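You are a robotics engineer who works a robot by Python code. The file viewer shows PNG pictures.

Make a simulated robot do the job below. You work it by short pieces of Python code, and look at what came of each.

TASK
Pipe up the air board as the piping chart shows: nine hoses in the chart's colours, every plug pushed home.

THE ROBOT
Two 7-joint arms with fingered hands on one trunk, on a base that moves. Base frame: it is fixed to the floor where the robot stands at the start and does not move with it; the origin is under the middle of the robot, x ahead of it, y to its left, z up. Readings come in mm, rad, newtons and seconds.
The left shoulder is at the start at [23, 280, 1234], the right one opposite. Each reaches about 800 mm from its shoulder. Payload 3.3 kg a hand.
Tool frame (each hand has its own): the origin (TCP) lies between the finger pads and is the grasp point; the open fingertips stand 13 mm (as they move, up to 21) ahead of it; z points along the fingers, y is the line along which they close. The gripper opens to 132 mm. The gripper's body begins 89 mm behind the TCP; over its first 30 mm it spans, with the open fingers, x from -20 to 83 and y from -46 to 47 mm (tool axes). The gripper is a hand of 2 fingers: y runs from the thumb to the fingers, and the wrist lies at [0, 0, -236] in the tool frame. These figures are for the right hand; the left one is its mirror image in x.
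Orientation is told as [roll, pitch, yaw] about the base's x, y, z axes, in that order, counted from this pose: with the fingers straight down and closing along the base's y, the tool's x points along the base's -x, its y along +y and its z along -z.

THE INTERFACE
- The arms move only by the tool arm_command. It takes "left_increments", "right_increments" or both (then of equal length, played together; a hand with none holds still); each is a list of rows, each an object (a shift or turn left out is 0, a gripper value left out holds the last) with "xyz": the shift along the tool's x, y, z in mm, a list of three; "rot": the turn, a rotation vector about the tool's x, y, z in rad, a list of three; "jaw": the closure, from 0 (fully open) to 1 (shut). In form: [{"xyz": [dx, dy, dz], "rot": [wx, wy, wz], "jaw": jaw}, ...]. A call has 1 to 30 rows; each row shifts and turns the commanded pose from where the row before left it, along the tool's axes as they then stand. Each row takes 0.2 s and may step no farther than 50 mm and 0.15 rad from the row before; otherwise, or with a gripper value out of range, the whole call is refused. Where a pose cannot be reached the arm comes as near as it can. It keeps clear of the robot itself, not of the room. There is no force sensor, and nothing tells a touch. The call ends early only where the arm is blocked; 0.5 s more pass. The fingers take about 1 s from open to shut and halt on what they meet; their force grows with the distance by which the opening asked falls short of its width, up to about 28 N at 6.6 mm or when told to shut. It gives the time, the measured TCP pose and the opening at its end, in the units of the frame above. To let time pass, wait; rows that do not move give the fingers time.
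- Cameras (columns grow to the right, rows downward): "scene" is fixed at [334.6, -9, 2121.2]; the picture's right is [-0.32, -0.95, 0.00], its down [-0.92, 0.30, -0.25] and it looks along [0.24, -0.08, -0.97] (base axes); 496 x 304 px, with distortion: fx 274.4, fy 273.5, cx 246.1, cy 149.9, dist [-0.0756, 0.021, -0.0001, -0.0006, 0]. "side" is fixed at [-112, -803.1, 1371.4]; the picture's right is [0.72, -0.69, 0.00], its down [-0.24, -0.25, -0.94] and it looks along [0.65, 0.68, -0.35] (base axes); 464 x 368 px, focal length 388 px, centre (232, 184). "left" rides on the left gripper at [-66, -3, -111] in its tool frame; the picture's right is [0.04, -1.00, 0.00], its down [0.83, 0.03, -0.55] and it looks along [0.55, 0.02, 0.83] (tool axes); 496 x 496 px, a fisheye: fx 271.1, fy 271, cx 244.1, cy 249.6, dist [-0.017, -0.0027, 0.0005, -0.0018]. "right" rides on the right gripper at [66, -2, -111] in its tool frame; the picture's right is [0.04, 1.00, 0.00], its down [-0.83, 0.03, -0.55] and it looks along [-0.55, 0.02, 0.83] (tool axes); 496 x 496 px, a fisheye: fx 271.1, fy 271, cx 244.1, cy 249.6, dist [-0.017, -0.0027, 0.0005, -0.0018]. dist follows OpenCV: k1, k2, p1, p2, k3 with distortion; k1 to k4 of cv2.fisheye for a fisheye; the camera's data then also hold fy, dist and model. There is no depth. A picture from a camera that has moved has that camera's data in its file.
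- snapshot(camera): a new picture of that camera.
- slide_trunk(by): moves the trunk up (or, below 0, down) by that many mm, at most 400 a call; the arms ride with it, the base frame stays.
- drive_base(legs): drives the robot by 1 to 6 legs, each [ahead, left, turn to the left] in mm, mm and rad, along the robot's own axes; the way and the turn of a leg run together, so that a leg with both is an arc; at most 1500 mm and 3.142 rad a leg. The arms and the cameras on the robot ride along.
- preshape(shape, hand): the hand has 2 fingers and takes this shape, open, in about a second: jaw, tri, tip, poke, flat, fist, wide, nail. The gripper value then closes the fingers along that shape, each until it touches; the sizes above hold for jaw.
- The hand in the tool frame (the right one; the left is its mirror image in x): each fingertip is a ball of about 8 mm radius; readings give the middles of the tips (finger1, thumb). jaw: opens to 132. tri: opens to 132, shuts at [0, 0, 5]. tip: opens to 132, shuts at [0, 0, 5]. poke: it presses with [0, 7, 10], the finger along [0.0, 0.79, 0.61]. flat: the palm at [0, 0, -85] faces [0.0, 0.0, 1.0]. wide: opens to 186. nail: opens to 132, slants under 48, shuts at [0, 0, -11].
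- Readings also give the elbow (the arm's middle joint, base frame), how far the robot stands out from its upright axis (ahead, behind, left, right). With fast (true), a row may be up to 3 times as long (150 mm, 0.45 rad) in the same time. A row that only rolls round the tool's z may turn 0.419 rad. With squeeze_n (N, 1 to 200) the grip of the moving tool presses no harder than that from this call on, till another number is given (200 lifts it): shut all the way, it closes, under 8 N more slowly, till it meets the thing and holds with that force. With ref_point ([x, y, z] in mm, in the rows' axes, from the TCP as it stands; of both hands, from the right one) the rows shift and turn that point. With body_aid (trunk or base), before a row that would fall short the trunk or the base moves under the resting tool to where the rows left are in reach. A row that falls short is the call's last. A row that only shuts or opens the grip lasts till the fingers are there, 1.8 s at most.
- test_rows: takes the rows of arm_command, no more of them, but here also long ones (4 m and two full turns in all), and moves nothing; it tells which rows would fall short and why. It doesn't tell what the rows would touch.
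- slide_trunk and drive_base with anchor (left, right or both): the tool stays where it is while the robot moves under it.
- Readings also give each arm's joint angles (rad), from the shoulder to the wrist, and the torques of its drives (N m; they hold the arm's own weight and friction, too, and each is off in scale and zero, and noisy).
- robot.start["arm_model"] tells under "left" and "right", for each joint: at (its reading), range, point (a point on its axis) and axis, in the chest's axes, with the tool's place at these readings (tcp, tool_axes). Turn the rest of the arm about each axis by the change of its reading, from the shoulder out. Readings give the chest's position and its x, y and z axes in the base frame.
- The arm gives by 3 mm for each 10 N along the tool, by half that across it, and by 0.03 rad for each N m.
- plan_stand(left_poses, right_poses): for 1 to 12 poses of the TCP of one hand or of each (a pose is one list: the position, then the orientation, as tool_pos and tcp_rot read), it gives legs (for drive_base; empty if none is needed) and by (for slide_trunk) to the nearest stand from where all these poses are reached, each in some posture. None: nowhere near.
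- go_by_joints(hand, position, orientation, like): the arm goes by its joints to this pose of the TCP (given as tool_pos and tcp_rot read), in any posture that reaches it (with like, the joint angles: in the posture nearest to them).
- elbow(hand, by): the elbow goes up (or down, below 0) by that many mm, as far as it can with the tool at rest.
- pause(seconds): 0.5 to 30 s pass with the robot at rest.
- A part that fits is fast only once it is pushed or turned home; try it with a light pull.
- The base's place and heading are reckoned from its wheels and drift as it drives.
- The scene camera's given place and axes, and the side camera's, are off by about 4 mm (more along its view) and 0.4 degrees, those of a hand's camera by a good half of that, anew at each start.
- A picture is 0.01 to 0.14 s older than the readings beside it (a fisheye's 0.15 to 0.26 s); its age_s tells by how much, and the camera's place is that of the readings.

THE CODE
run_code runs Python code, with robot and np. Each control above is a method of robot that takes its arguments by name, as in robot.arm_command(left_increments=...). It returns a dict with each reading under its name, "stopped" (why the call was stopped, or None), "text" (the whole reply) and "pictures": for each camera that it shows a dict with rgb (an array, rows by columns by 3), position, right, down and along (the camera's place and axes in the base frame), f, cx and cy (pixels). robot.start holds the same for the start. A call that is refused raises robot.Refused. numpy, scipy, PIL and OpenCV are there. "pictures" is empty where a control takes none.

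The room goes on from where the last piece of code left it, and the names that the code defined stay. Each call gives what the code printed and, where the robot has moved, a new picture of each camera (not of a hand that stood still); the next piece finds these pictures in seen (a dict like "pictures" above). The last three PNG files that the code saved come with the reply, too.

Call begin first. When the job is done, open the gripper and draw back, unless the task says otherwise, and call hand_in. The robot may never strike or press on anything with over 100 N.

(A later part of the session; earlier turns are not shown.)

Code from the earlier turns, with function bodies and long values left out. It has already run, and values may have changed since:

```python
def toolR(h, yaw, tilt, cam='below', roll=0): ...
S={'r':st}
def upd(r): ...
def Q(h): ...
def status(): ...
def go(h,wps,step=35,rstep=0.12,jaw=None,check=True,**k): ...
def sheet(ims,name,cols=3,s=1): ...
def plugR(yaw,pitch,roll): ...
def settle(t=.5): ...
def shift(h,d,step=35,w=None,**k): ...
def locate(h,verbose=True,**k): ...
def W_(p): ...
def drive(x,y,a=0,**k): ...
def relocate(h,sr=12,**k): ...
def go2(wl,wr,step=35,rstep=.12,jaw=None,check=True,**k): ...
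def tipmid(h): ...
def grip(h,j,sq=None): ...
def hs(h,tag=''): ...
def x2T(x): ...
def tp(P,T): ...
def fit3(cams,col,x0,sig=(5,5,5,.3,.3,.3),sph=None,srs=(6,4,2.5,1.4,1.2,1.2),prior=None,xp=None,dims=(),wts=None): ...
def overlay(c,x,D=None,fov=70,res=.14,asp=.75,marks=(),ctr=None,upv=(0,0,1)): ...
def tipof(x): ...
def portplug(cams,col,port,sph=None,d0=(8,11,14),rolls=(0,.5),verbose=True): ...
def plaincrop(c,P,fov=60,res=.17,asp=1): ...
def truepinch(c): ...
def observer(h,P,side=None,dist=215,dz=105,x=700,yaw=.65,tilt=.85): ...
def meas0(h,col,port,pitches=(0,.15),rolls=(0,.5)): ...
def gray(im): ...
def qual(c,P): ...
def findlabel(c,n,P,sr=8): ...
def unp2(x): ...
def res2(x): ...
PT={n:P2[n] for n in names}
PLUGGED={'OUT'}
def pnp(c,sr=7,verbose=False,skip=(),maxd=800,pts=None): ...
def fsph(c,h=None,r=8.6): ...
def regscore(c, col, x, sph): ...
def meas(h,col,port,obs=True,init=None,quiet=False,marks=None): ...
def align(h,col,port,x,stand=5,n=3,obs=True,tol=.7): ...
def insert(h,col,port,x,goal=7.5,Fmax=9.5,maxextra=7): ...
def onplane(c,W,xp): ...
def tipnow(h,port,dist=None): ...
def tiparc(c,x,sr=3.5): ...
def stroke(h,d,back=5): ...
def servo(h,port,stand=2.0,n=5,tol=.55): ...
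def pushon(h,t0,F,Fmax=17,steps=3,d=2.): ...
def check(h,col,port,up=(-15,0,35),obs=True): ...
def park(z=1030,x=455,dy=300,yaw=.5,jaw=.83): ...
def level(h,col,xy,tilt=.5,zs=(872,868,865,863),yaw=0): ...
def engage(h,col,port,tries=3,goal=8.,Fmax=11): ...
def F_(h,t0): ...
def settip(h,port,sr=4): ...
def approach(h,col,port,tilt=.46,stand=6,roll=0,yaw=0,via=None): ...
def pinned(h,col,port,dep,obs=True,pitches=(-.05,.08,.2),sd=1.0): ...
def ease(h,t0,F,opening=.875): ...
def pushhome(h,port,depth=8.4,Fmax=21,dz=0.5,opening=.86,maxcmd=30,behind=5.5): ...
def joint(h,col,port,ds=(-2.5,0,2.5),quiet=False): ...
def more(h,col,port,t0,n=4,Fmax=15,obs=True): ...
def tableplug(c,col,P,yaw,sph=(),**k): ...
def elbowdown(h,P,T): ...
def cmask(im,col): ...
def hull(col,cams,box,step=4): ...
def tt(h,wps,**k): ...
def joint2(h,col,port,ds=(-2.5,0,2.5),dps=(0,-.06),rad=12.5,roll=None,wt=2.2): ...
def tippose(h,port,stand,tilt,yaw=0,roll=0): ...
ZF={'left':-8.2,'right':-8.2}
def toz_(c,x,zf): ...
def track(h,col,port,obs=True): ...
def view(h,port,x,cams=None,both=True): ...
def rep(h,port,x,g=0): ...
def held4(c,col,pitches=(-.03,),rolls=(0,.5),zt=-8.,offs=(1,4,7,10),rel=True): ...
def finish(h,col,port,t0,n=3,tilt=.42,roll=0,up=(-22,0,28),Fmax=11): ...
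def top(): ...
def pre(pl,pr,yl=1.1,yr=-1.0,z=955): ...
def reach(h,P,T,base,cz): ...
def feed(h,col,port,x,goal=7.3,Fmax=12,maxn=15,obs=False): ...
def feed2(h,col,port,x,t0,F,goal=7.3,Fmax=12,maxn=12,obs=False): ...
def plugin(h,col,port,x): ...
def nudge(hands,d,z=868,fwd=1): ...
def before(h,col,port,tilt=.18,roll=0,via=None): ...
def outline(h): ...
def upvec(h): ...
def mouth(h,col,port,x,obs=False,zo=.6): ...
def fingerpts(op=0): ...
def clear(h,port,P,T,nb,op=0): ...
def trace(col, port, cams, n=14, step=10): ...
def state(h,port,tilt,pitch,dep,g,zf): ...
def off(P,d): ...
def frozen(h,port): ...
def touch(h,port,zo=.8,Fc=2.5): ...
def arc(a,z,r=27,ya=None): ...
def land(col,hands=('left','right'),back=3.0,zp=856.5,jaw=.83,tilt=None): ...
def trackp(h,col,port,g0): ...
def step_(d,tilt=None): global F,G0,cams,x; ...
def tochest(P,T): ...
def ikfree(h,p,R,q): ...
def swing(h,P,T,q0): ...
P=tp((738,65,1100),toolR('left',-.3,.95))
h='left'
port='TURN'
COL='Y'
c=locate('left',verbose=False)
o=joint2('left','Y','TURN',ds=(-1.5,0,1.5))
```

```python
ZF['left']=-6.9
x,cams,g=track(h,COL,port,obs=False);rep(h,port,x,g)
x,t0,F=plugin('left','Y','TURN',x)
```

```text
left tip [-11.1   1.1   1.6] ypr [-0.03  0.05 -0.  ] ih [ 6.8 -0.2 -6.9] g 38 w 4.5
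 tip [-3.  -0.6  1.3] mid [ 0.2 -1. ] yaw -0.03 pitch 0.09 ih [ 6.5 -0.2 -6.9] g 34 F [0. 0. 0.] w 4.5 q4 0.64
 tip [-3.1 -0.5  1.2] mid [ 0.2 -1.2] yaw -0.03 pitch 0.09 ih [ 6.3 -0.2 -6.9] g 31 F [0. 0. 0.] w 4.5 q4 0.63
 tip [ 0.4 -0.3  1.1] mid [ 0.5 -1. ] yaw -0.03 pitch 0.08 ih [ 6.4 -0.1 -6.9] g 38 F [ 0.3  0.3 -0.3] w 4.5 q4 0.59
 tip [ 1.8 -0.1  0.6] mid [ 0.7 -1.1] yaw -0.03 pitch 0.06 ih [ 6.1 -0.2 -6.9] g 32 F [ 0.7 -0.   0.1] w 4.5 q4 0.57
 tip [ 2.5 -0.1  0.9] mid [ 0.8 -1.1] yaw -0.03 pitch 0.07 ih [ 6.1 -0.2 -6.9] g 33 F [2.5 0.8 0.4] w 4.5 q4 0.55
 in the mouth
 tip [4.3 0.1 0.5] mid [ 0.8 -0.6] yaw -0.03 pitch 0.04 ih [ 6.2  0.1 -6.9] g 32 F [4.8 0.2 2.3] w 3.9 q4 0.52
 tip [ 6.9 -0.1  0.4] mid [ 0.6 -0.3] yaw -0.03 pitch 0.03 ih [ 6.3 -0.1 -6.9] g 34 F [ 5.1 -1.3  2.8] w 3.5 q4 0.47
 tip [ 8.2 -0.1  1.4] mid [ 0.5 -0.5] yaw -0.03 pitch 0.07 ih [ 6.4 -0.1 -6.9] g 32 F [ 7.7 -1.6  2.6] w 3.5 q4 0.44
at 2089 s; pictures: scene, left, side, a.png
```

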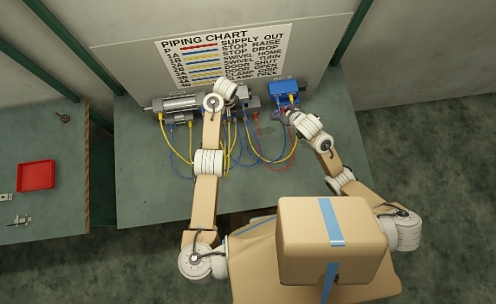

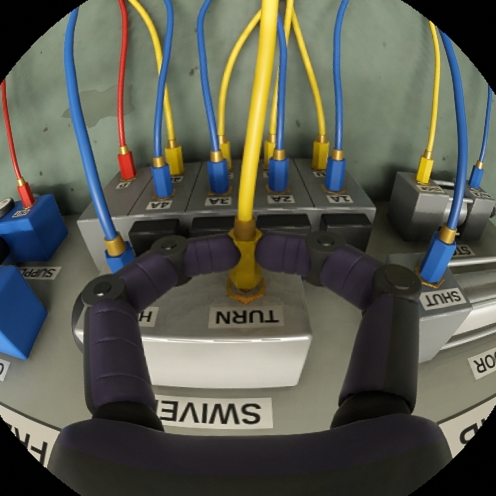

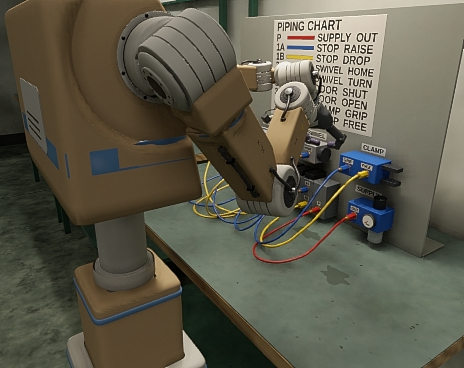

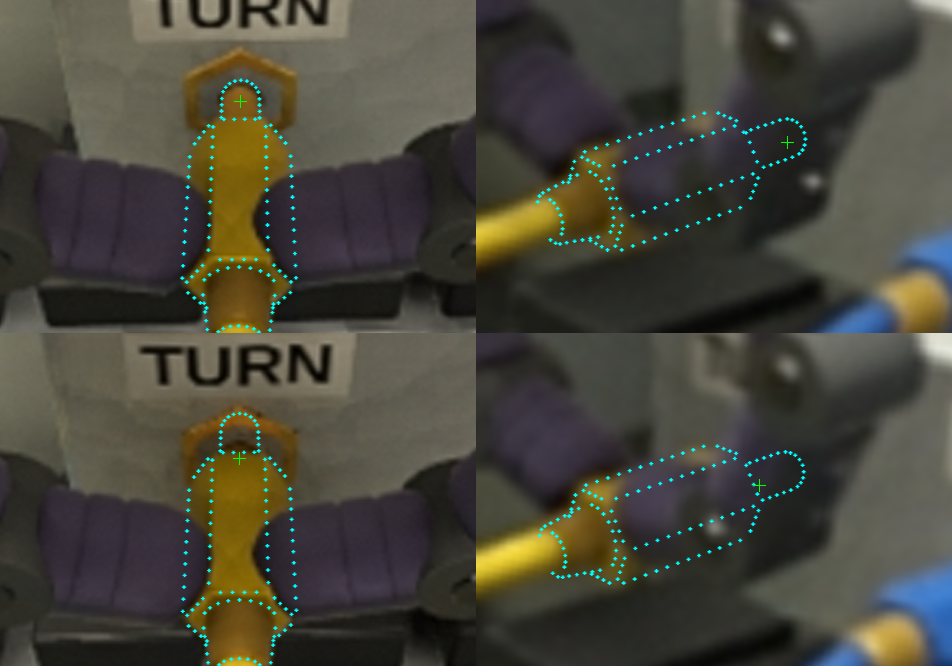

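```python
ims=finish('left','Y','TURN',t0,n=2,roll=0,up=(-22,0,28)); sheet(ims,'a.png',3);status()
```

```text
tip [9.6 0.1 1.5] mid [ 0.6 -0.6] ih [ 6.4 -0.3 -6.9] g 35 F [12.3 -1.8  3. ] w 3.5
 eased F [-1.2 -3.5  1.4]
TURN depth 10.8 [-16.3  -0.2  -1.3] [0.01 0.07 0.01] good 61 [94] alt [(59, np.float64(10.3)), (55, np.float64(9.9)), (36, np.float64(1.9))]
at [-33.7  -0.1   1. ] marks 7
 cmd 4 [-34.    0.5   1. ] F [10.4  1.2  1.8] w 8.4
 cmd 6.5 [-30.3  -0.3   1. ] F [ 9.1 -0.3  1.9] w 8.1
 cmd 9.0 [-29.9  -0.1   0.8] F [14.4  1.7  1.8] w 8.1
 cmd 11.5 [-29.6  -0.1   0.7] F [21.1  1.6  3. ] w 8.1
 eased F [ 3.8 -0.9  0.3]
TURN depth 14.1 [-13.    0.   -0.3] [-0.01  0.06  0.01] good 108 [93, 71] alt [(100, np.float64(12.5)), (58, np.float64(15.6)), (44, np.float64(8.7))]
t 2112.0 base [219.45  -94.372  -0.004] chest [ 225.045  -93.28  1344.6  ] out [555.0, 312.0, 343.0, 340.0]
left [ 769.2   50.7 1066.7] z [ 0.405 -0.004 -0.914] y [-0.001 -1.     0.004] w 18.0 q [ 0.78 -0.23  0.    1.4  -0.87 -1.85 -0.64] el [ 458.  118. 1161.]
right [ 741.5 -149.4 1115.3] z [ 0.635  0.194 -0.748] y [-0.294  0.956 -0.001] w 20.1 q [ 0.59 -0.16 -0.45  1.79 -0.18 -1.67 -1.2 ] el [ 405. -318. 1120.]
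at 2112 s; pictures: scene, left, side, a.png
```

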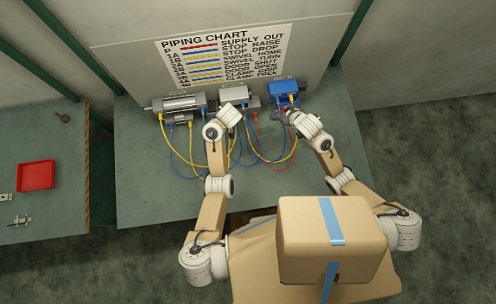

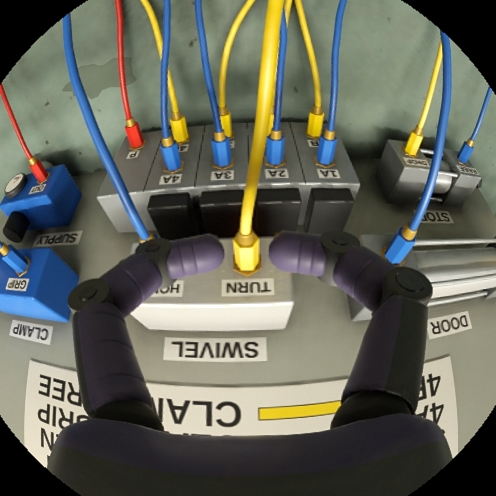

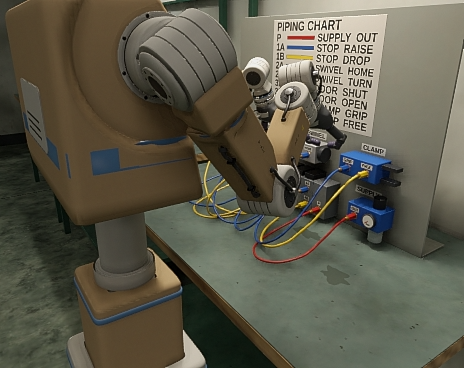

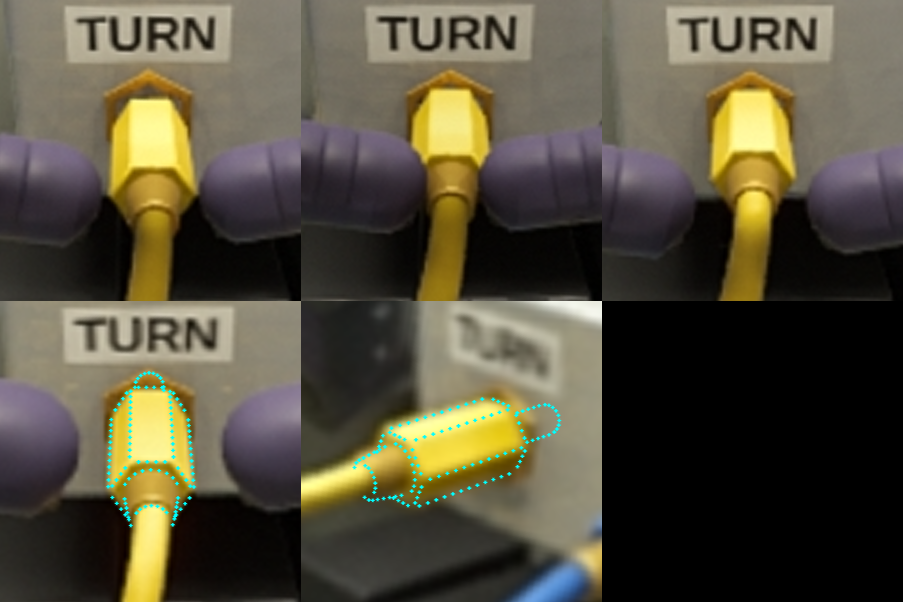

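```python
go('left',[tp((745,60,1110),toolR('left',-.1,.62))],step=15,rstep=.06)
CH={'P':'R','OUT':'R'}
for n in PT:
    if n in('1A','2A','3A','4A','RAISE','HOME','SHUT','GRIP'): CH[n]='B'
    if n in('1B','2B','3B','4B','DROP','TURN','OPEN','FREE'): CH[n]='Y'
print(len(CH),sorted(PLUGGED),len(PLUGGED))
def survey(ports,fn='a.png'):
    cl=locate('left',verbose=False);cr=locate('right',verbose=False);ims=[];so=fsph(cl)+fsph(cr)
    for n in ports:
        x=portplug([cl,cr],CH[n],n,sph=[so,so],d0=(8,11,13.5),rolls=(0,.52))
        for k in (cl,cr): ims.append(overlay(k,x,fov=64,res=.27,asp=1))
    sheet(ims,fn,4)
survey(['OUT','FREE','GRIP','P','4B','4A','HOME','3B'])
```

```text
18 ['1A', '1B', '2A', '2B', '3A', '3B', '4A', '4B', 'DROP', 'FREE', 'GRIP', 'HOME', 'OPEN', 'OUT', 'P', 'RAISE', 'SHUT', 'TURN'] 18
OUT depth 13.4 [-13.7   0.2   1. ] [0.06 0.09 0.57] good 124 [87, 95] alt [(123, np.float64(13.5)), (110, np.float64(13.8)), (105, np.float64(13.8))]
FREE depth 13.3 [-13.9   0.2   0.1] [ 0.01  0.04 -0.06] good 125 [95, 81] alt [(122, np.float64(13.2)), (102, np.float64(13.2)), (93, np.float64(13.1))]
GRIP depth 13.3 [-13.8  -0.1   0.3] [-0.    0.03 -0.23] good 87 [66, 65] alt [(81, np.float64(13.3)), (80, np.float64(13.3)), (78, np.float64(13.3))]
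P depth 12.0 [-15.1   0.2   1.9] [-0.01  0.08 -0.01] good 125 [90, 90] alt [(124, np.float64(12.4)), (115, np.float64(12.6)), (101, np.float64(10.4))]
4B depth 13.2 [-14.    0.3   0.5] [-0.01  0.03  0.9 ] good 113 [84, 76] alt [(109, np.float64(13.2)), (106, np.float64(12.3)), (84, np.float64(11.4))]
4A depth 13.1 [-14.1   0.2   0.5] [-0.01  0.02  0.07] good 114 [73, 82] alt [(104, np.float64(13.2)), (98, np.float64(12.2)), (95, np.float64(10.8))]
HOME depth 13.3 [-13.9  -0.5   0.2] [0.03 0.02 0.95] good 105 [89, 66] alt [(104, np.float64(13.3)), (101, np.float64(13.1)), (101, np.float64(13.3))]
3B depth 13.0 [-14.2   1.1  -0.6] [ 0.05  0.02 -0.29] good 100 [66, 78] alt [(96, np.float64(12.4)), (92, np.float64(9.9)), (85, np.float64(12.0))]
at 2115 s; pictures: scene, left, side, a.png
```

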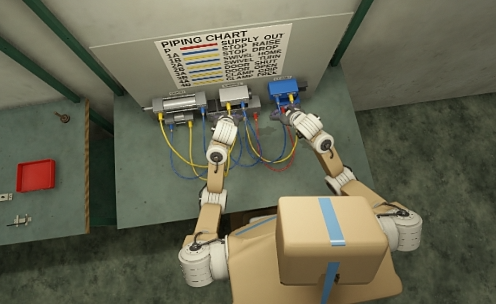

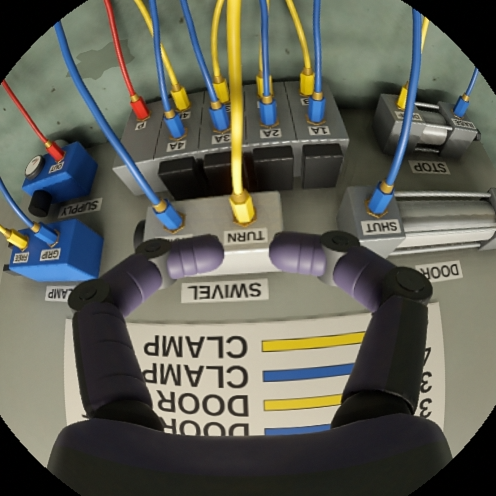

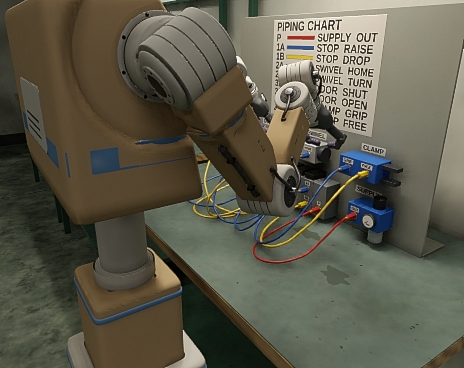

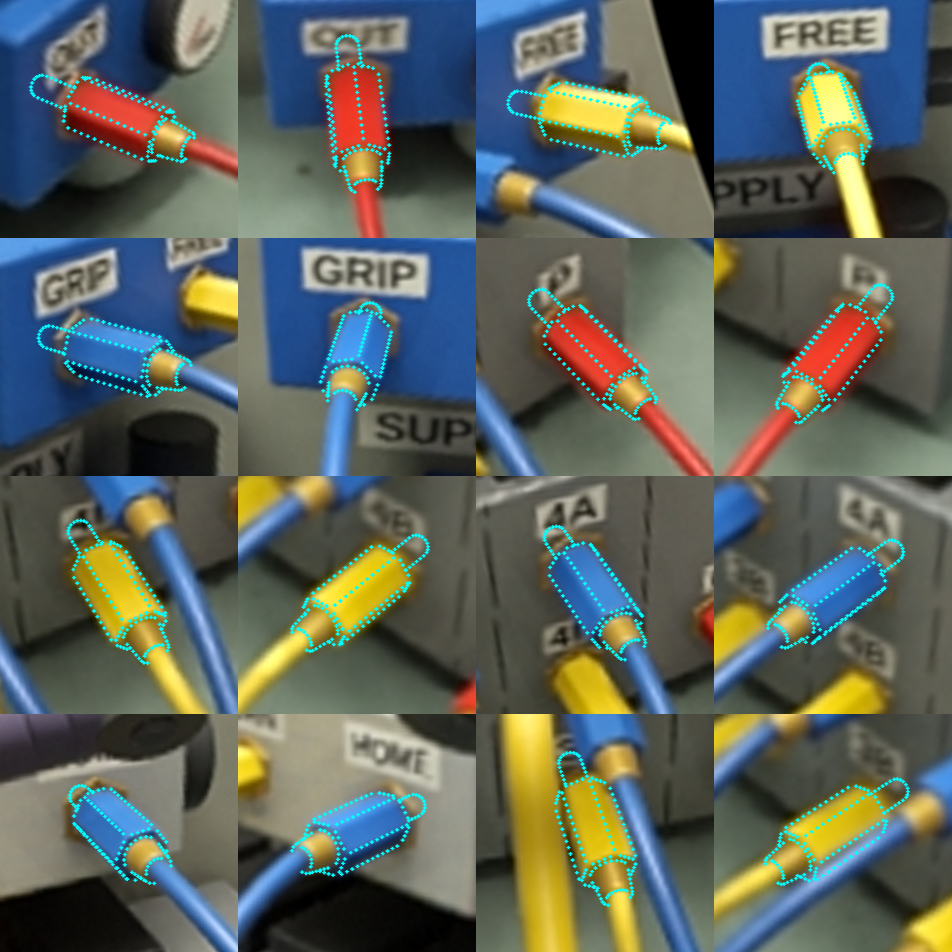

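```python
def portplug2(cams,port,sph):
    res=[]
    for d in (9,11,13.5):
        for rl in (0,.52):
            x0=np.r_[PT[port]+[d-27.2,0,0],0,0.03,rl]
            def pri(x):
                ax=plugR(*x[3:6])[:,0];m=x[:3]+ax*(PT[port][0]-x[0])/ax[0];return np.r_[(m-PT[port])[1:]/.03,(x[4]-.03)/.004]
            xa,inf=fit3(cams,CH[port],x0,sig=(6,3,3,.08,.1,.4),sph=sph,prior=pri,srs=(4,2.5,1.4,1.2));res.append((inf['good'],xa,inf))
    res.sort(key=lambda a:-a[0]);g,x,inf=res[0]
    print(port,'depth %.1f'%(tipof(x)[0]-PT[port][0]),(x[:3]-PT[port]).round(1),'good %.0f'%g,[(round(a[0]),round(float(tipof(a[1])[0]-PT[port][0]),1)) for a in res[1:4]])
    return x
cl=locate('left',verbose=False);cr=locate('right',verbose=False);so=fsph(cl)+fsph(cr)
ims=[]
for n in ['P','OUT','4B','4A']:
    portplug2([cl,cr],n,[so,so])
    for k in (cl,cr): ims.append(plaincrop(k,PT[n]-[12,0,0],fov=56,res=.22))
sheet(ims,'b.png',4)
r=drive(212,110);print(r['stopped']);c=relocate('left');c=relocate('right');status()
survey(['3A','2A','2B','1A','1B','TURN','SHUT','DROP'])
```

```text
P depth 12.6 [-14.6   0.3   1.2] good 113 [(113, 12.7), (97, 11.2), (91, 13.8)]
OUT depth 13.8 [-13.3   0.1   0.8] good 118 [(109, 13.2), (103, 13.6), (103, 13.4)]
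4B depth 13.4 [-13.8   0.2  -0.1] good 113 [(108, 12.5), (100, 13.4), (100, 12.4)]
4A depth 13.3 [-13.9   0.2   0.2] good 109 [(108, 13.2), (100, 13.1), (83, 11.4)]
None
pnp ['LTURN', 'LRAISE', 'LDROP', 'LHOME', 'L3A', 'L1A'] dp [-0.92  1.89 -0.56] dr [-1.  -0.7  1.6] rms 0.05
pnp ['LOPEN', 'LTURN', 'LDROP', 'LOUT', 'L4A', 'LHOME', 'L3A', 'L1A'] dp [ 1.7  -0.31 -0.03] dr [-2.5  1.7 -2.4] rms 0.04
t 2119.1 base [214.847 113.464  -0.002] chest [ 217.936  115.39  1345.5  ] out [540.0, 312.0, 337.0, 339.0]
left [ 741.9  268.4 1100.8] z [ 0.579 -0.056 -0.813] y [-0.1   -0.995 -0.002] w 18.0 q [ 0.58 -0.1  -0.24  1.82 -0.25 -1.79 -1.17] el [ 415.  359. 1116.]
right [ 733.5   59.4 1115.2] z [ 0.634  0.195 -0.748] y [-0.295  0.955 -0.001] w 20.1 q [ 0.59 -0.16 -0.45  1.79 -0.18 -1.67 -1.19] el [ 402. -111. 1122.]
3A depth 12.8 [-14.4  -0.1   0.3] [ 0.01  0.05 -0.29] good 113 [87, 62] alt [(111, np.float64(12.8)), (108, np.float64(12.3)), (90, np.float64(11.4))]
2A depth 12.6 [-14.6  -0.7   0.3] [-0.02 -0.    0.77] good 89 [65, 57] alt [(85, np.float64(13.2)), (84, np.float64(12.5)), (79, np.float64(12.9))]
2B depth 14.1 [-13.    0.4   0.1] [-0.04  0.09  0.17] good 118 [77, 94] alt [(114, np.float64(14.1)), (88, np.float64(11.4)), (86, np.float64(11.6))]
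1A depth 12.7 [-14.4   0.2   0.1] [-0.01  0.06  0.1 ] good 100 [81, 63] alt [(96, np.float64(12.5)), (93, np.float64(12.5)), (91, np.float64(12.3))]
1B depth 12.2 [-15.    0.3   0.4] [-0.    0.01  0.88] good 102 [74, 62] alt [(99, np.float64(12.1)), (85, np.float64(13.4)), (71, np.float64(10.9))]
TURN depth 13.2 [-14.    0.1  -0.1] [-0.    0.03  0.  ] good 124 [97, 81] alt [(119, np.float64(12.8)), (91, np.float64(10.7)), (89, np.float64(12.8))]
SHUT depth 13.3 [-13.9   0.2   0. ] [-0.    0.05 -0.15] good 96 [87, 67] alt [(95, np.float64(13.3)), (90, np.float64(13.2)), (90, np.float64(13.1))]
DROP depth 13.2 [-14.    0.1   0.1] [-0.02  0.04  1.07] good 112 [82, 94] alt [(110, np.float64(12.6)), (103, np.float64(12.4)), (102, np.float64(12.5))]
at 2120 s; pictures: scene, right, left, side, b.png, a.png
```

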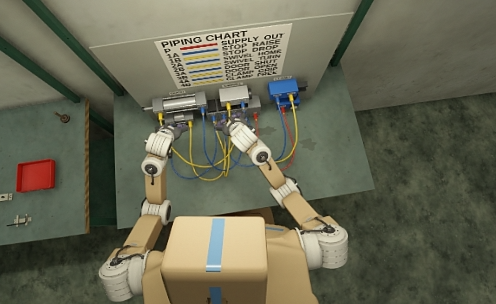

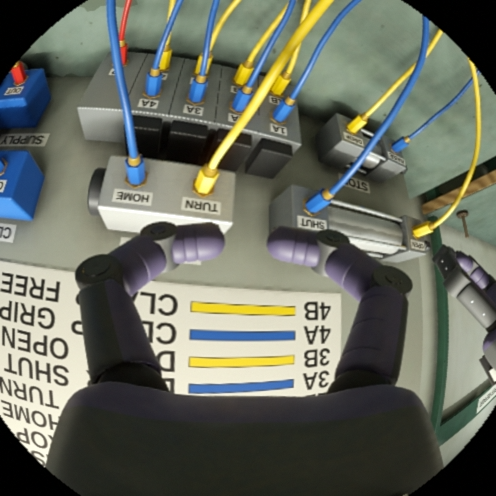

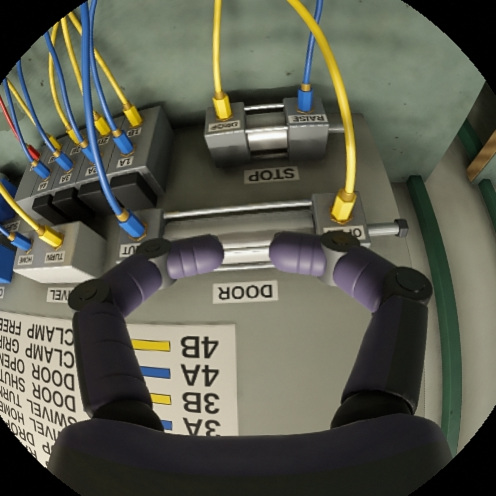

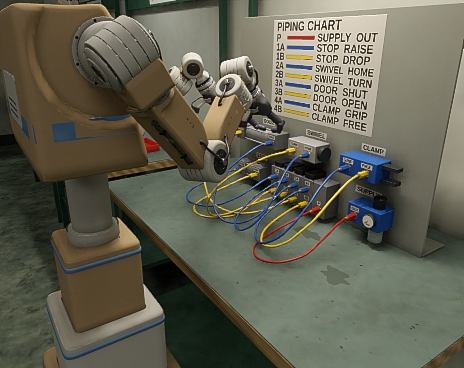

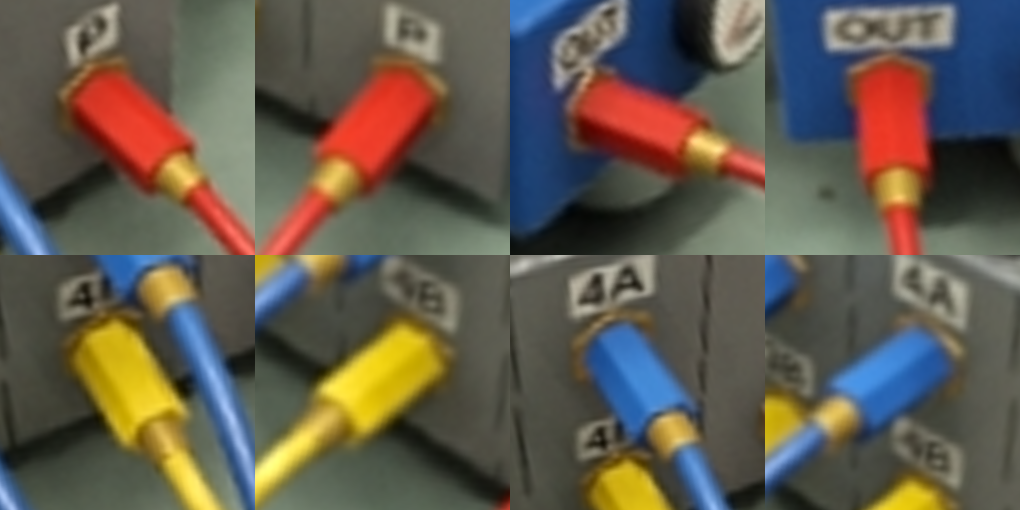

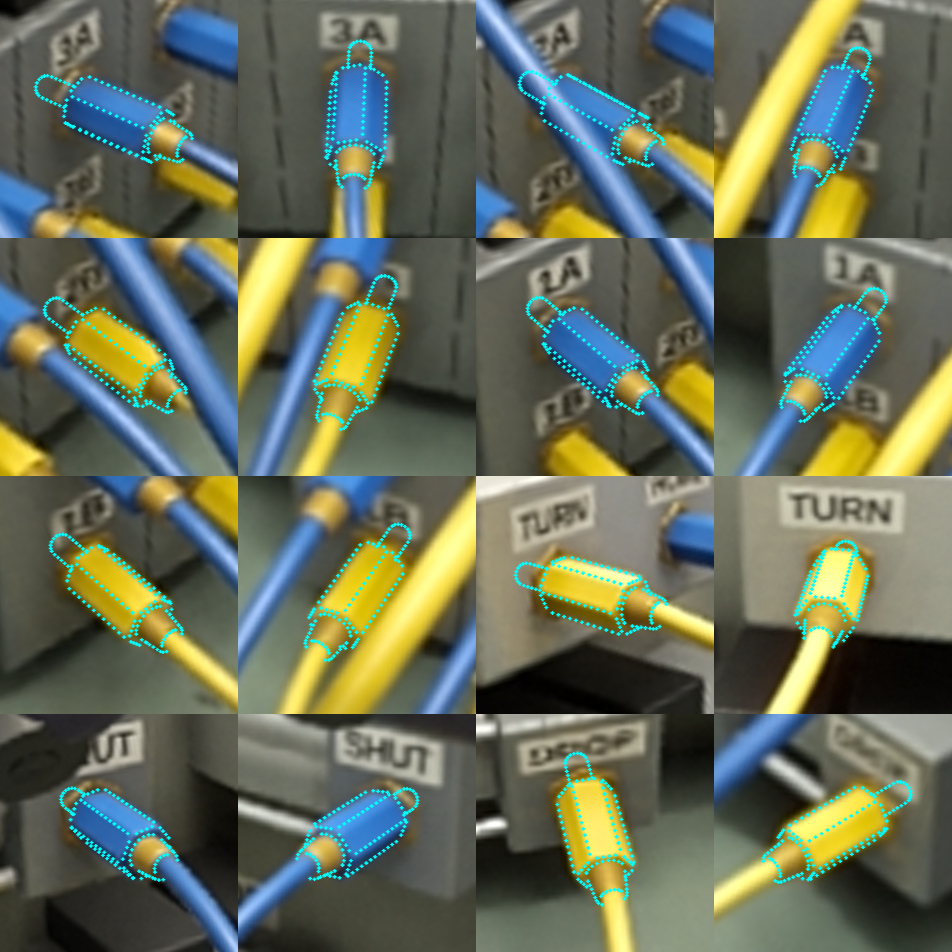

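```python
go2([tp((735,300,1110),toolR('left',-.15,.65))],[tp((735,95,1120),toolR('right',.3,.72))],step=15,rstep=.06)
cl=locate('left',verbose=False);cr=locate('right',verbose=False);so=fsph(cl)+fsph(cr);print(cl['nob'],cr['nob'])
ims=[]
for n in ['1B','1A','2A','2B','RAISE','OPEN']:
    portplug([cl,cr],CH[n],n,sph=[so,so],d0=(8,11,13.5),rolls=(0,.52));portplug2([cl,cr],n,[so,so])
    for k in (cl,cr): ims.append(plaincrop(k,PT[n]-[12,0,0],fov=56,res=.22))
sheet(ims,'b.png',4)
```

```text
7 9
1B depth 12.9 [-14.3   0.2   0.2] [-0.    0.02 -0.02] good 105 [80, 79] alt [(103, np.float64(13.1)), (80, np.float64(11.3)), (72, np.float64(9.8))]
1B depth 13.3 [-13.9   0.1  -0.2] good 113 [(105, 13.3), (102, 12.5), (86, 11.9)]
1A depth 12.6 [-14.6   0.2   0.3] [-0.01  0.06  0.07] good 97 [84, 58] alt [(96, np.float64(12.6)), (92, np.float64(12.4)), (85, np.float64(12.3))]
1A depth 12.3 [-14.9   0.2   0.3] good 94 [(82, 12.1), (82, 12.3), (79, 12.1)]
2A depth 12.7 [-14.5   0.5   1. ] [-0.01  0.03 -0.27] good 94 [82, 52] alt [(88, np.float64(12.7)), (81, np.float64(12.4)), (76, np.float64(12.2))]
2A depth 13.1 [-14.1   0.1   0.6] good 97 [(93, 12.9), (73, 13.7), (71, 13.5)]
2B depth 14.0 [-13.1  -0.6  -0.2] [0.06 0.02 0.42] good 75 [59, 57] alt [(74, np.float64(14.0)), (64, np.float64(12.5)), (63, np.float64(12.8))]
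2B depth 14.1 [-13.1  -0.7  -0.4] good 70 [(70, 14.3), (69, 13.0), (56, 11.6)]
RAISE depth 11.7 [-15.5  -0.9   2.2] [0.02 0.02 0.45] good 97 [61, 77] alt [(96, np.float64(11.8)), (90, np.float64(12.9)), (83, np.float64(10.8))]
RAISE depth 13.1 [-14.1   0.3   0.5] good 92 [(92, 12.9), (86, 12.0), (68, 11.0)]
OPEN depth 12.9 [-14.3  -0.    0.1] [-0.01  0.02  0.07] good 105 [69, 84] alt [(101, np.float64(11.8)), (101, np.float64(12.3)), (99, np.float64(11.7))]
OPEN depth 13.2 [-14.   -0.2   0.3] good 111 [(108, 13.3), (107, 12.8), (100, 11.7)]
at 2123 s; pictures: scene, right, left, side, b.png
```

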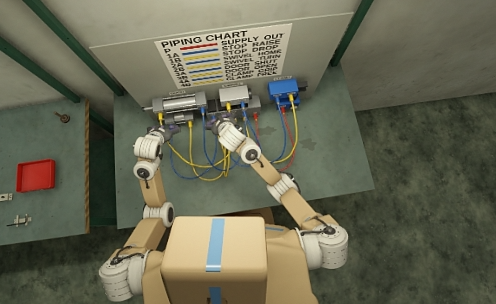

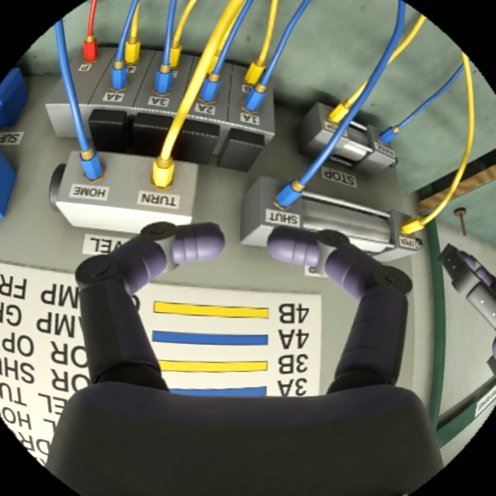

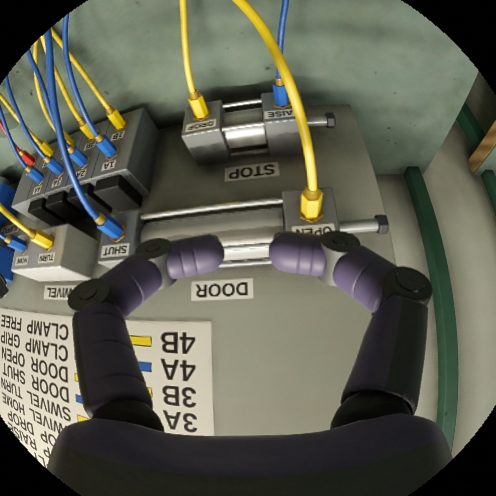

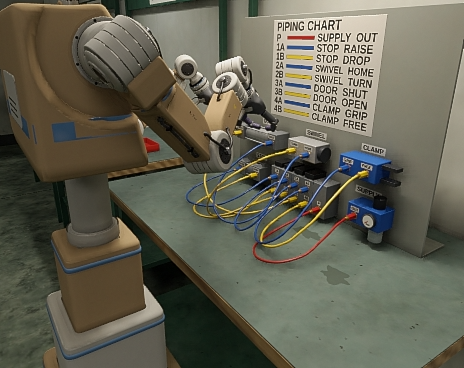

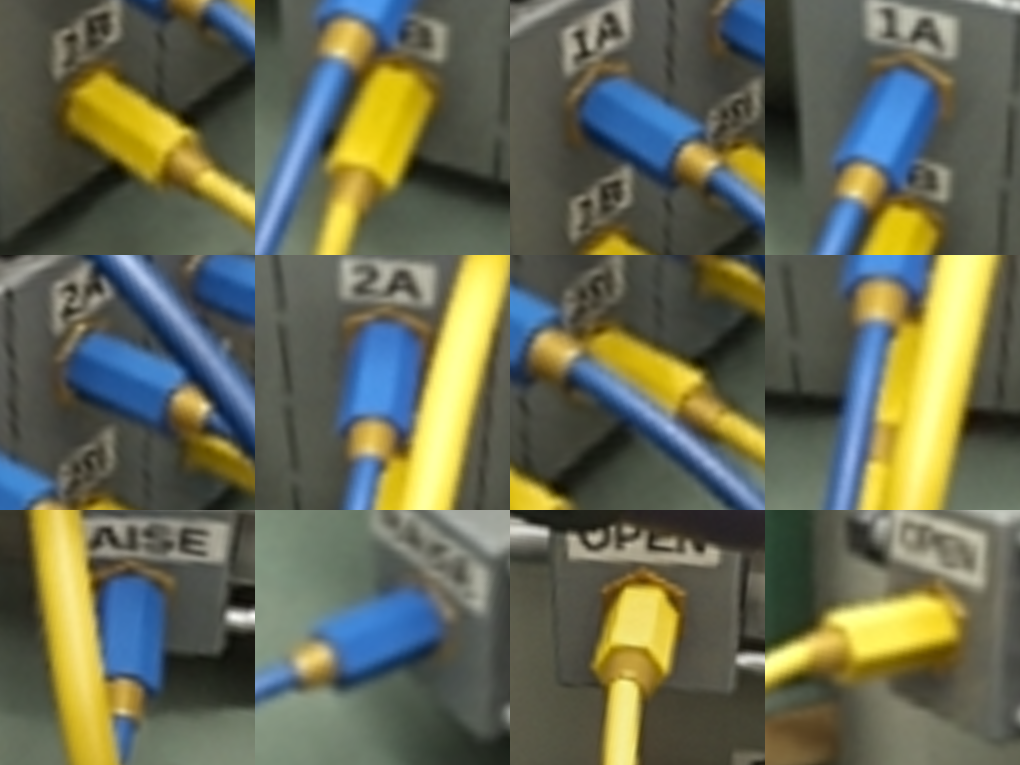

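```python
h='left';port='OPEN';COL='Y'
go('right',[tp((735,70,1120),toolR('right',.3,.72))],step=15,rstep=.06)
T=toolR('left',0,.42)
go('left',[tp(PT[port]+[-42,0,35],T)],step=12,rstep=.05);grip('left',.85)
go('left',[tp(PT[port]+[-22,0,14],T)],step=6,check=False)
def truepinch(h):
    c=locate(h,verbose=False,skip=(port,));return c['tp2']+c['tR2']@np.array([0,tipmid(h)[1],-11.2]),c
p,c=truepinch('left');print((p-PT[port]).round(1),c['nob'])
shift('left',PT[port]+[-21,0,1.0]-p,4);settle();p,c=truepinch('left');print((p-PT[port]).round(1))
ims=[plaincrop(c,PT[port]-[14,0,0],fov=64,res=.2)]
sheet(ims,'a.png',1)
```

```text
[-25.   -1.5  15.7] 3
[-21.1  -0.4   0.2]
at 2131 s; pictures: scene, right, left, side, a.png
```

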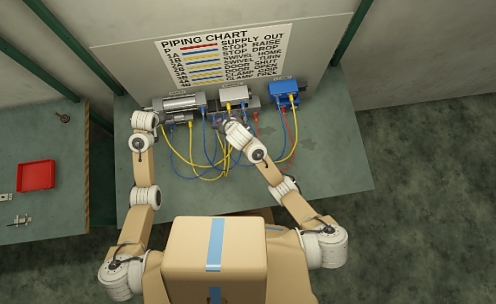

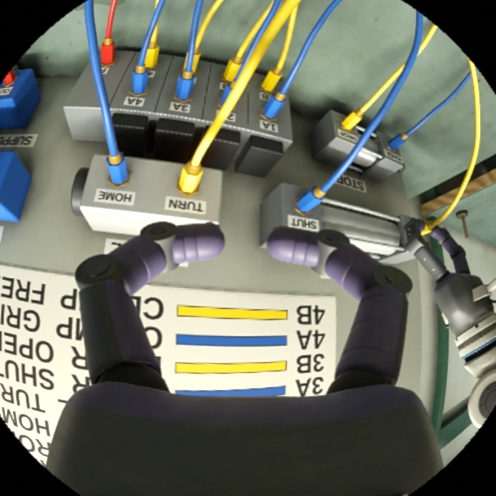

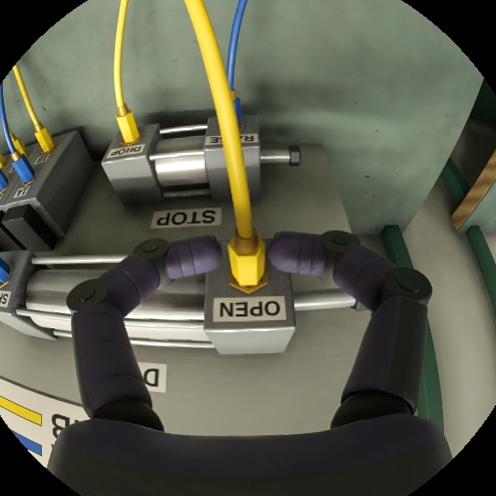

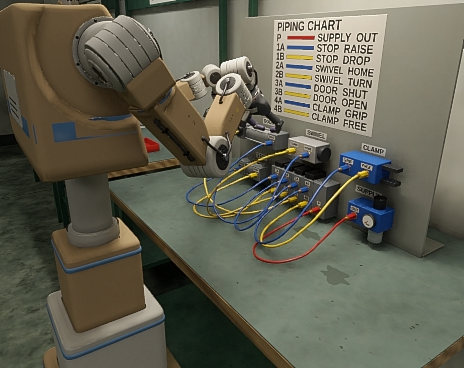

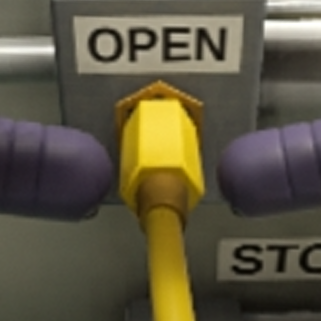

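```python
settle();t0=np.array(S['r']['left_joint torques'])
grip('left',1.0);settle();p,c=truepinch('left');print('shut',(p-PT[port]).round(1),F_(h,t0).round(1),S['r']['left_gripper_width'])
ims.append(plaincrop(c,PT[port]-[14,0,0],fov=64,res=.2));moved=0
for i in range(4):
    shift('left',[-1.3,0,0],1.3);moved+=1.3;settle();p,c=truepinch('left');F=F_(h,t0);print('pull',round(moved,1),(p-PT[port]).round(1),F.round(1))
    if F[0]<-5.5: break
ims.append(plaincrop(c,PT[port]-[14,0,0],fov=64,res=.2))
for i in range(6):
    shift('left',[1.8,0,0],1.8);moved-=1.8;settle();p,c=truepinch('left');F=F_(h,t0);print('push',round(moved,1),(p-PT[port]).round(1),F.round(1))
    if F[0]>8: break
shift('left',[-np.clip(F[0]/2.8,0,5),0,0],3);settle();grip('left',.85);settle()
p,c=truepinch('left');ims.append(plaincrop(c,PT[port]-[14,0,0],fov=64,res=.2))
ims+=check('left','Y','OPEN',up=(-22,0,30))[:0]
sheet(ims,'a.png',4)
```

```text
shut [-21.   -0.4   0.5] [-0.7  0.3 -0.9] 9.0
pull 1.3 [-21.2  -0.1   0.2] [-4.8  1.4 -1.5]
pull 2.6 [-21.3  -0.1   0.1] [-4.8  1.4 -1.6]
pull 3.9 [-21.6  -0.2   0. ] [-8.7  0.3 -2. ]
push 2.1 [-21.6  -0.    0.1] [-2.7  1.5 -0.4]
push 0.3 [-21.4   0.    0.1] [2.3 2.3 1.3]
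push -1.5 [-21.2   0.   -0.2] [5.8 2.1 0.6]
push -3.3 [-20.6   0.1  -0.6] [11.5  1.9  0.7]
OPEN depth 13.2 [-14.   -0.1  -0.5] [-0.01  0.07  0.05] good 95 [82, 82] alt [(94, np.float64(12.5)), (93, np.float64(12.9)), (56, np.float64(11.7))]
at 2149 s; pictures: scene, left, side, a.png
```

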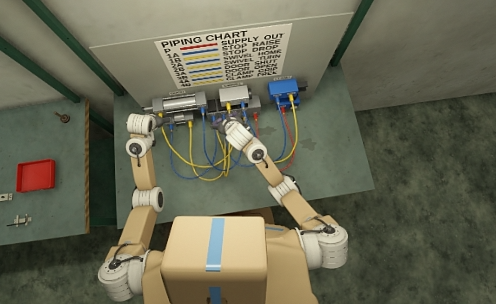

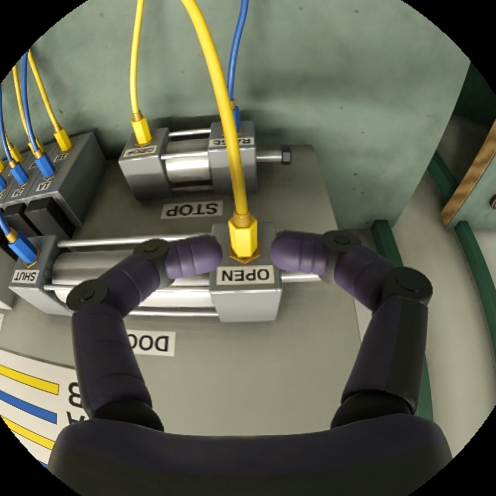

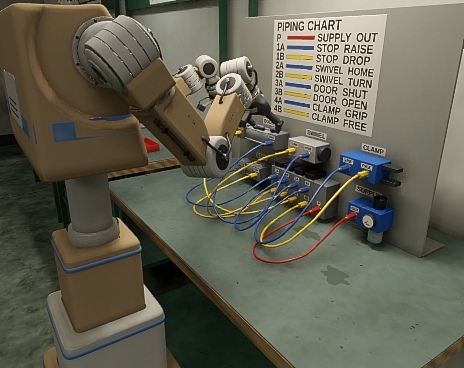

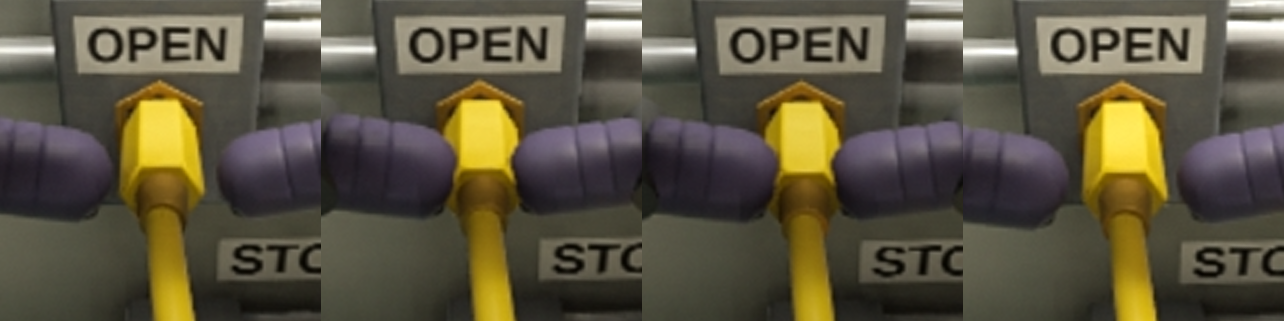

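```python
p,c=truepinch('left');shift('left',PT[port]+[-37,0,12]-p,8);settle()
p,c=truepinch('left');shift('left',PT[port]+[-36,0,.5]-p,4);grip('left',.875);settle()
ims=pushhome('left','OPEN',depth=11.)
ims+=check('left','Y','OPEN',up=(-22,0,30));sheet(ims,'a.png',3)
```

```text
Traceback (most recent call last):
  File "code258", line 3, in <module>
    ims=pushhome('left','OPEN',depth=11.)
  File "code256", line 7, in truepinch
    c=locate(h,verbose=False,skip=(port,));return c['tp2']+c['tR2']@np.array([0,tipmid(h)[1],-11.2]),c
  File "code17", line 7, in locate
    settle();c=snap(h);cc,x,ob=pnp(c,verbose=verbose,**k)
               ~~~~^^^
  File "code8", line 18, in snap
    r=robot.snapshot(camera=cam);c=toB(r['pictures'][cam]);
Refused: Expecting value: line 1 column 200001 (char 200000)
at 2155 s; pictures: scene, left, side
```

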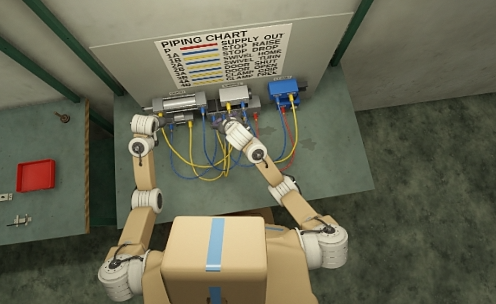

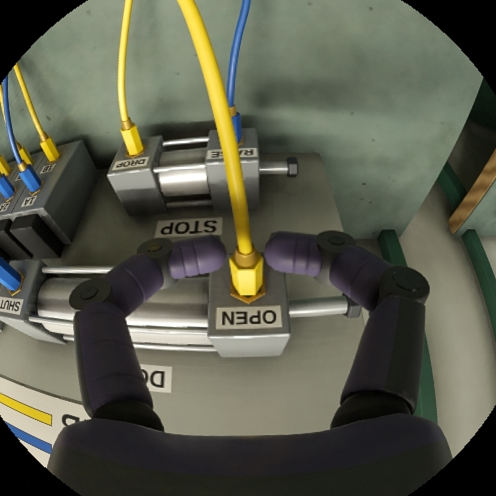

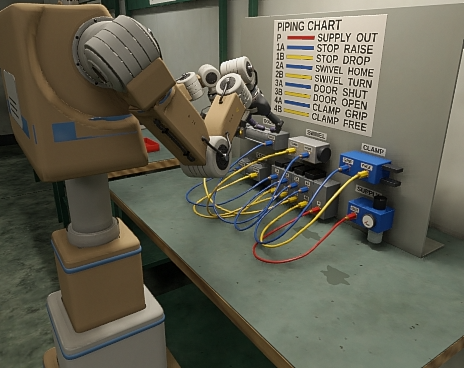

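```python
tpin=truepinch
p,c=tpin('left');print((p-PT[port]).round(1))
shift('left',PT[port]+[-34.5,0,.3]-p,3);settle();p,c=tpin('left');print((p-PT[port]).round(1))
ims=[plaincrop(c,PT[port]-[14,0,0],fov=64,res=.2)]
t0=np.array(S['r']['left_joint torques']);grip('left',1.0);settle()
for i in range(7):
    r=shift('left',[2.0 if i<3 else 1.4,0,0],2);settle();p,c=tpin('left');F=F_(h,t0);print('push',(p-PT[port]).round(1),F.round(1),S['r']['left_gripper_width'],r['stopped'])
    if F[0]>18 or r['stopped']: break
ims.append(plaincrop(c,PT[port]-[14,0,0],fov=64,res=.2))
shift('left',[-np.clip(F[0]/2.8,0,8),0,0],3);settle();print(F_(h,t0).round(1));r=grip('left',.85);settle();print(r['stopped'],S['r']['left_gripper_width'])
p,c=tpin('left');ims.append(plaincrop(c,PT[port]-[14,0,0],fov=64,res=.2))
sheet(ims,'a.png',3)
```

```text
[-35.6  -0.5   0.8]
[-34.6  -0.    0.2]
push [-34.   -0.3   0.4] [3.7 0.2 0.3] 0.2 None
push [-33.5  -0.1   0.3] [8.5 0.7 1. ] 0.2 None
push [-32.8  -0.2   0.4] [16.   0.5  2.3] 0.2 None
push [-32.9  -0.3   0.4] [19.2  0.6  2.5] 0.2 None
[ 1.1 -0.5  0.7]
None 20.5
at 2168 s; pictures: scene, left, side, a.png
```

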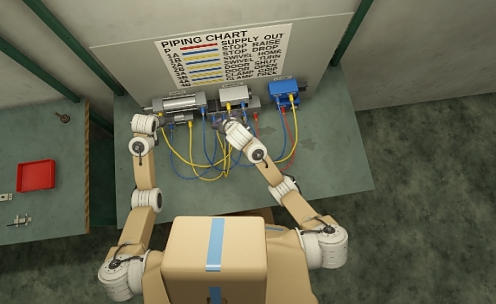

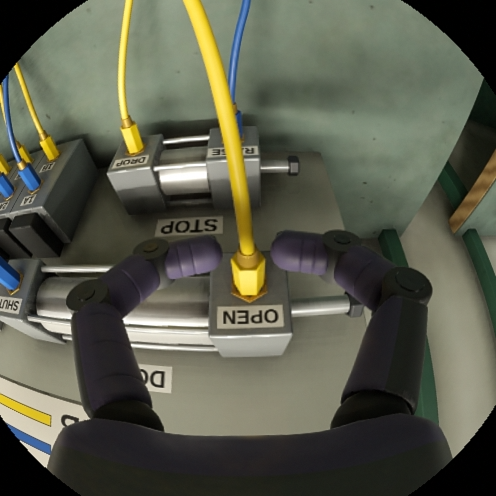

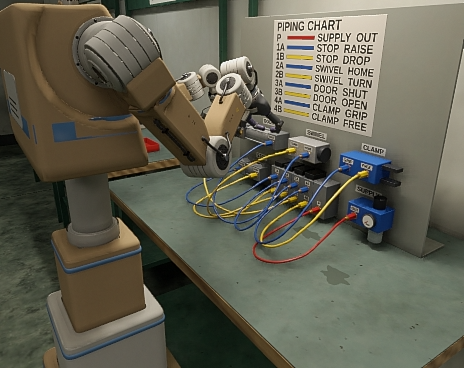

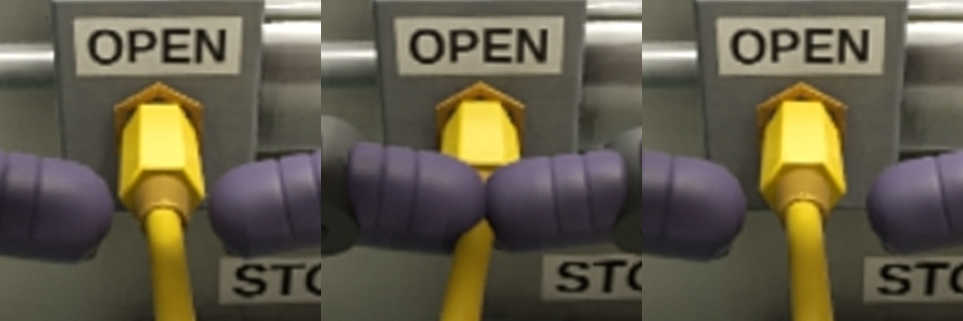

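```python
shift('left',[-20,0,32],10)
go('left',[tp((745,300,1110),toolR('left',-.1,.62))],step=15,rstep=.06)
import io,contextlib,collections
D=collections.defaultdict(list)
def quiet(f,*a,**k):
    with contextlib.redirect_stdout(io.StringIO()): return f(*a,**k)
def meas(ports):
    cl=locate('left',verbose=False);cr=locate('right',verbose=False);so=fsph(cl)+fsph(cr)
    for n in ports:
        x=quiet(portplug2,[cl,cr],n,[so,so]);D[n].append(round(float(tipof(x)[0]-PT[n][0]),1))
    return cl,cr
for yl,yr in ((290,-20),(255,-50),(230,-80),(215,-110),(250,-130)):
    go2([tp((752,yl,1100),toolR('left',-.3,.62))],[tp((752,yr,1105),toolR('right',.15,.62))],step=20,rstep=.06)
    cl,cr=meas(['1A','2A','3A','4A','1B','2B','3B','4B','P','TURN','HOME','SHUT'])
for n,v in D.items(): print(n,v,'median %.1f'%np.median(v))
status()
```

```text
1A [12.5, 12.3, 12.3, 12.6, 12.1] median 12.3
2A [13.2, 13.9, 13.2, 13.2, 13.2] median 13.2
3A [12.9, 12.9, 12.9, 13.0, 13.0] median 12.9
4A [13.2, 12.7, 13.0, 13.1, 12.8] median 13.0
1B [13.2, 13.4, 13.6, 13.0, 14.0] median 13.4
2B [12.8, 13.2, 14.1, 13.4, 13.8] median 13.4
3B [13.5, 13.0, 13.8, 13.2, 12.8] median 13.2
4B [14.5, 13.7, 13.4, 12.9, 13.2] median 13.4
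P [11.4, 13.4, 11.9, 12.2, 11.7] median 11.9
TURN [12.7, 12.8, 13.0, 13.1, 13.1] median 13.0
HOME [12.8, 12.8, 13.0, 13.0, 13.0] median 13.0
SHUT [13.1, 13.0, 13.0, 12.8, 12.7] median 13.0
t 2181.1 base [214.847 113.464  -0.002] chest [ 217.303  114.452 1346.   ] out [562.0, 312.0, 339.0, 339.0]
left [ 758.2  249.5 1092.2] z [ 0.558 -0.161 -0.814] y [-0.288 -0.958 -0.008] w 20.5 q [ 0.59 -0.15 -0.22  1.74  0.02 -1.71 -1.62] el [ 414.  343. 1121.]
right [ 759.2 -132.2 1095.2] z [ 0.576  0.081 -0.813] y [-0.143  0.99  -0.002] w 20.1 q [ 0.57 -0.14  0.12  1.81 -0.24 -1.76 -1.58] el [ 402. -131. 1119.]
at 2181 s; pictures: scene, right, left, side
```

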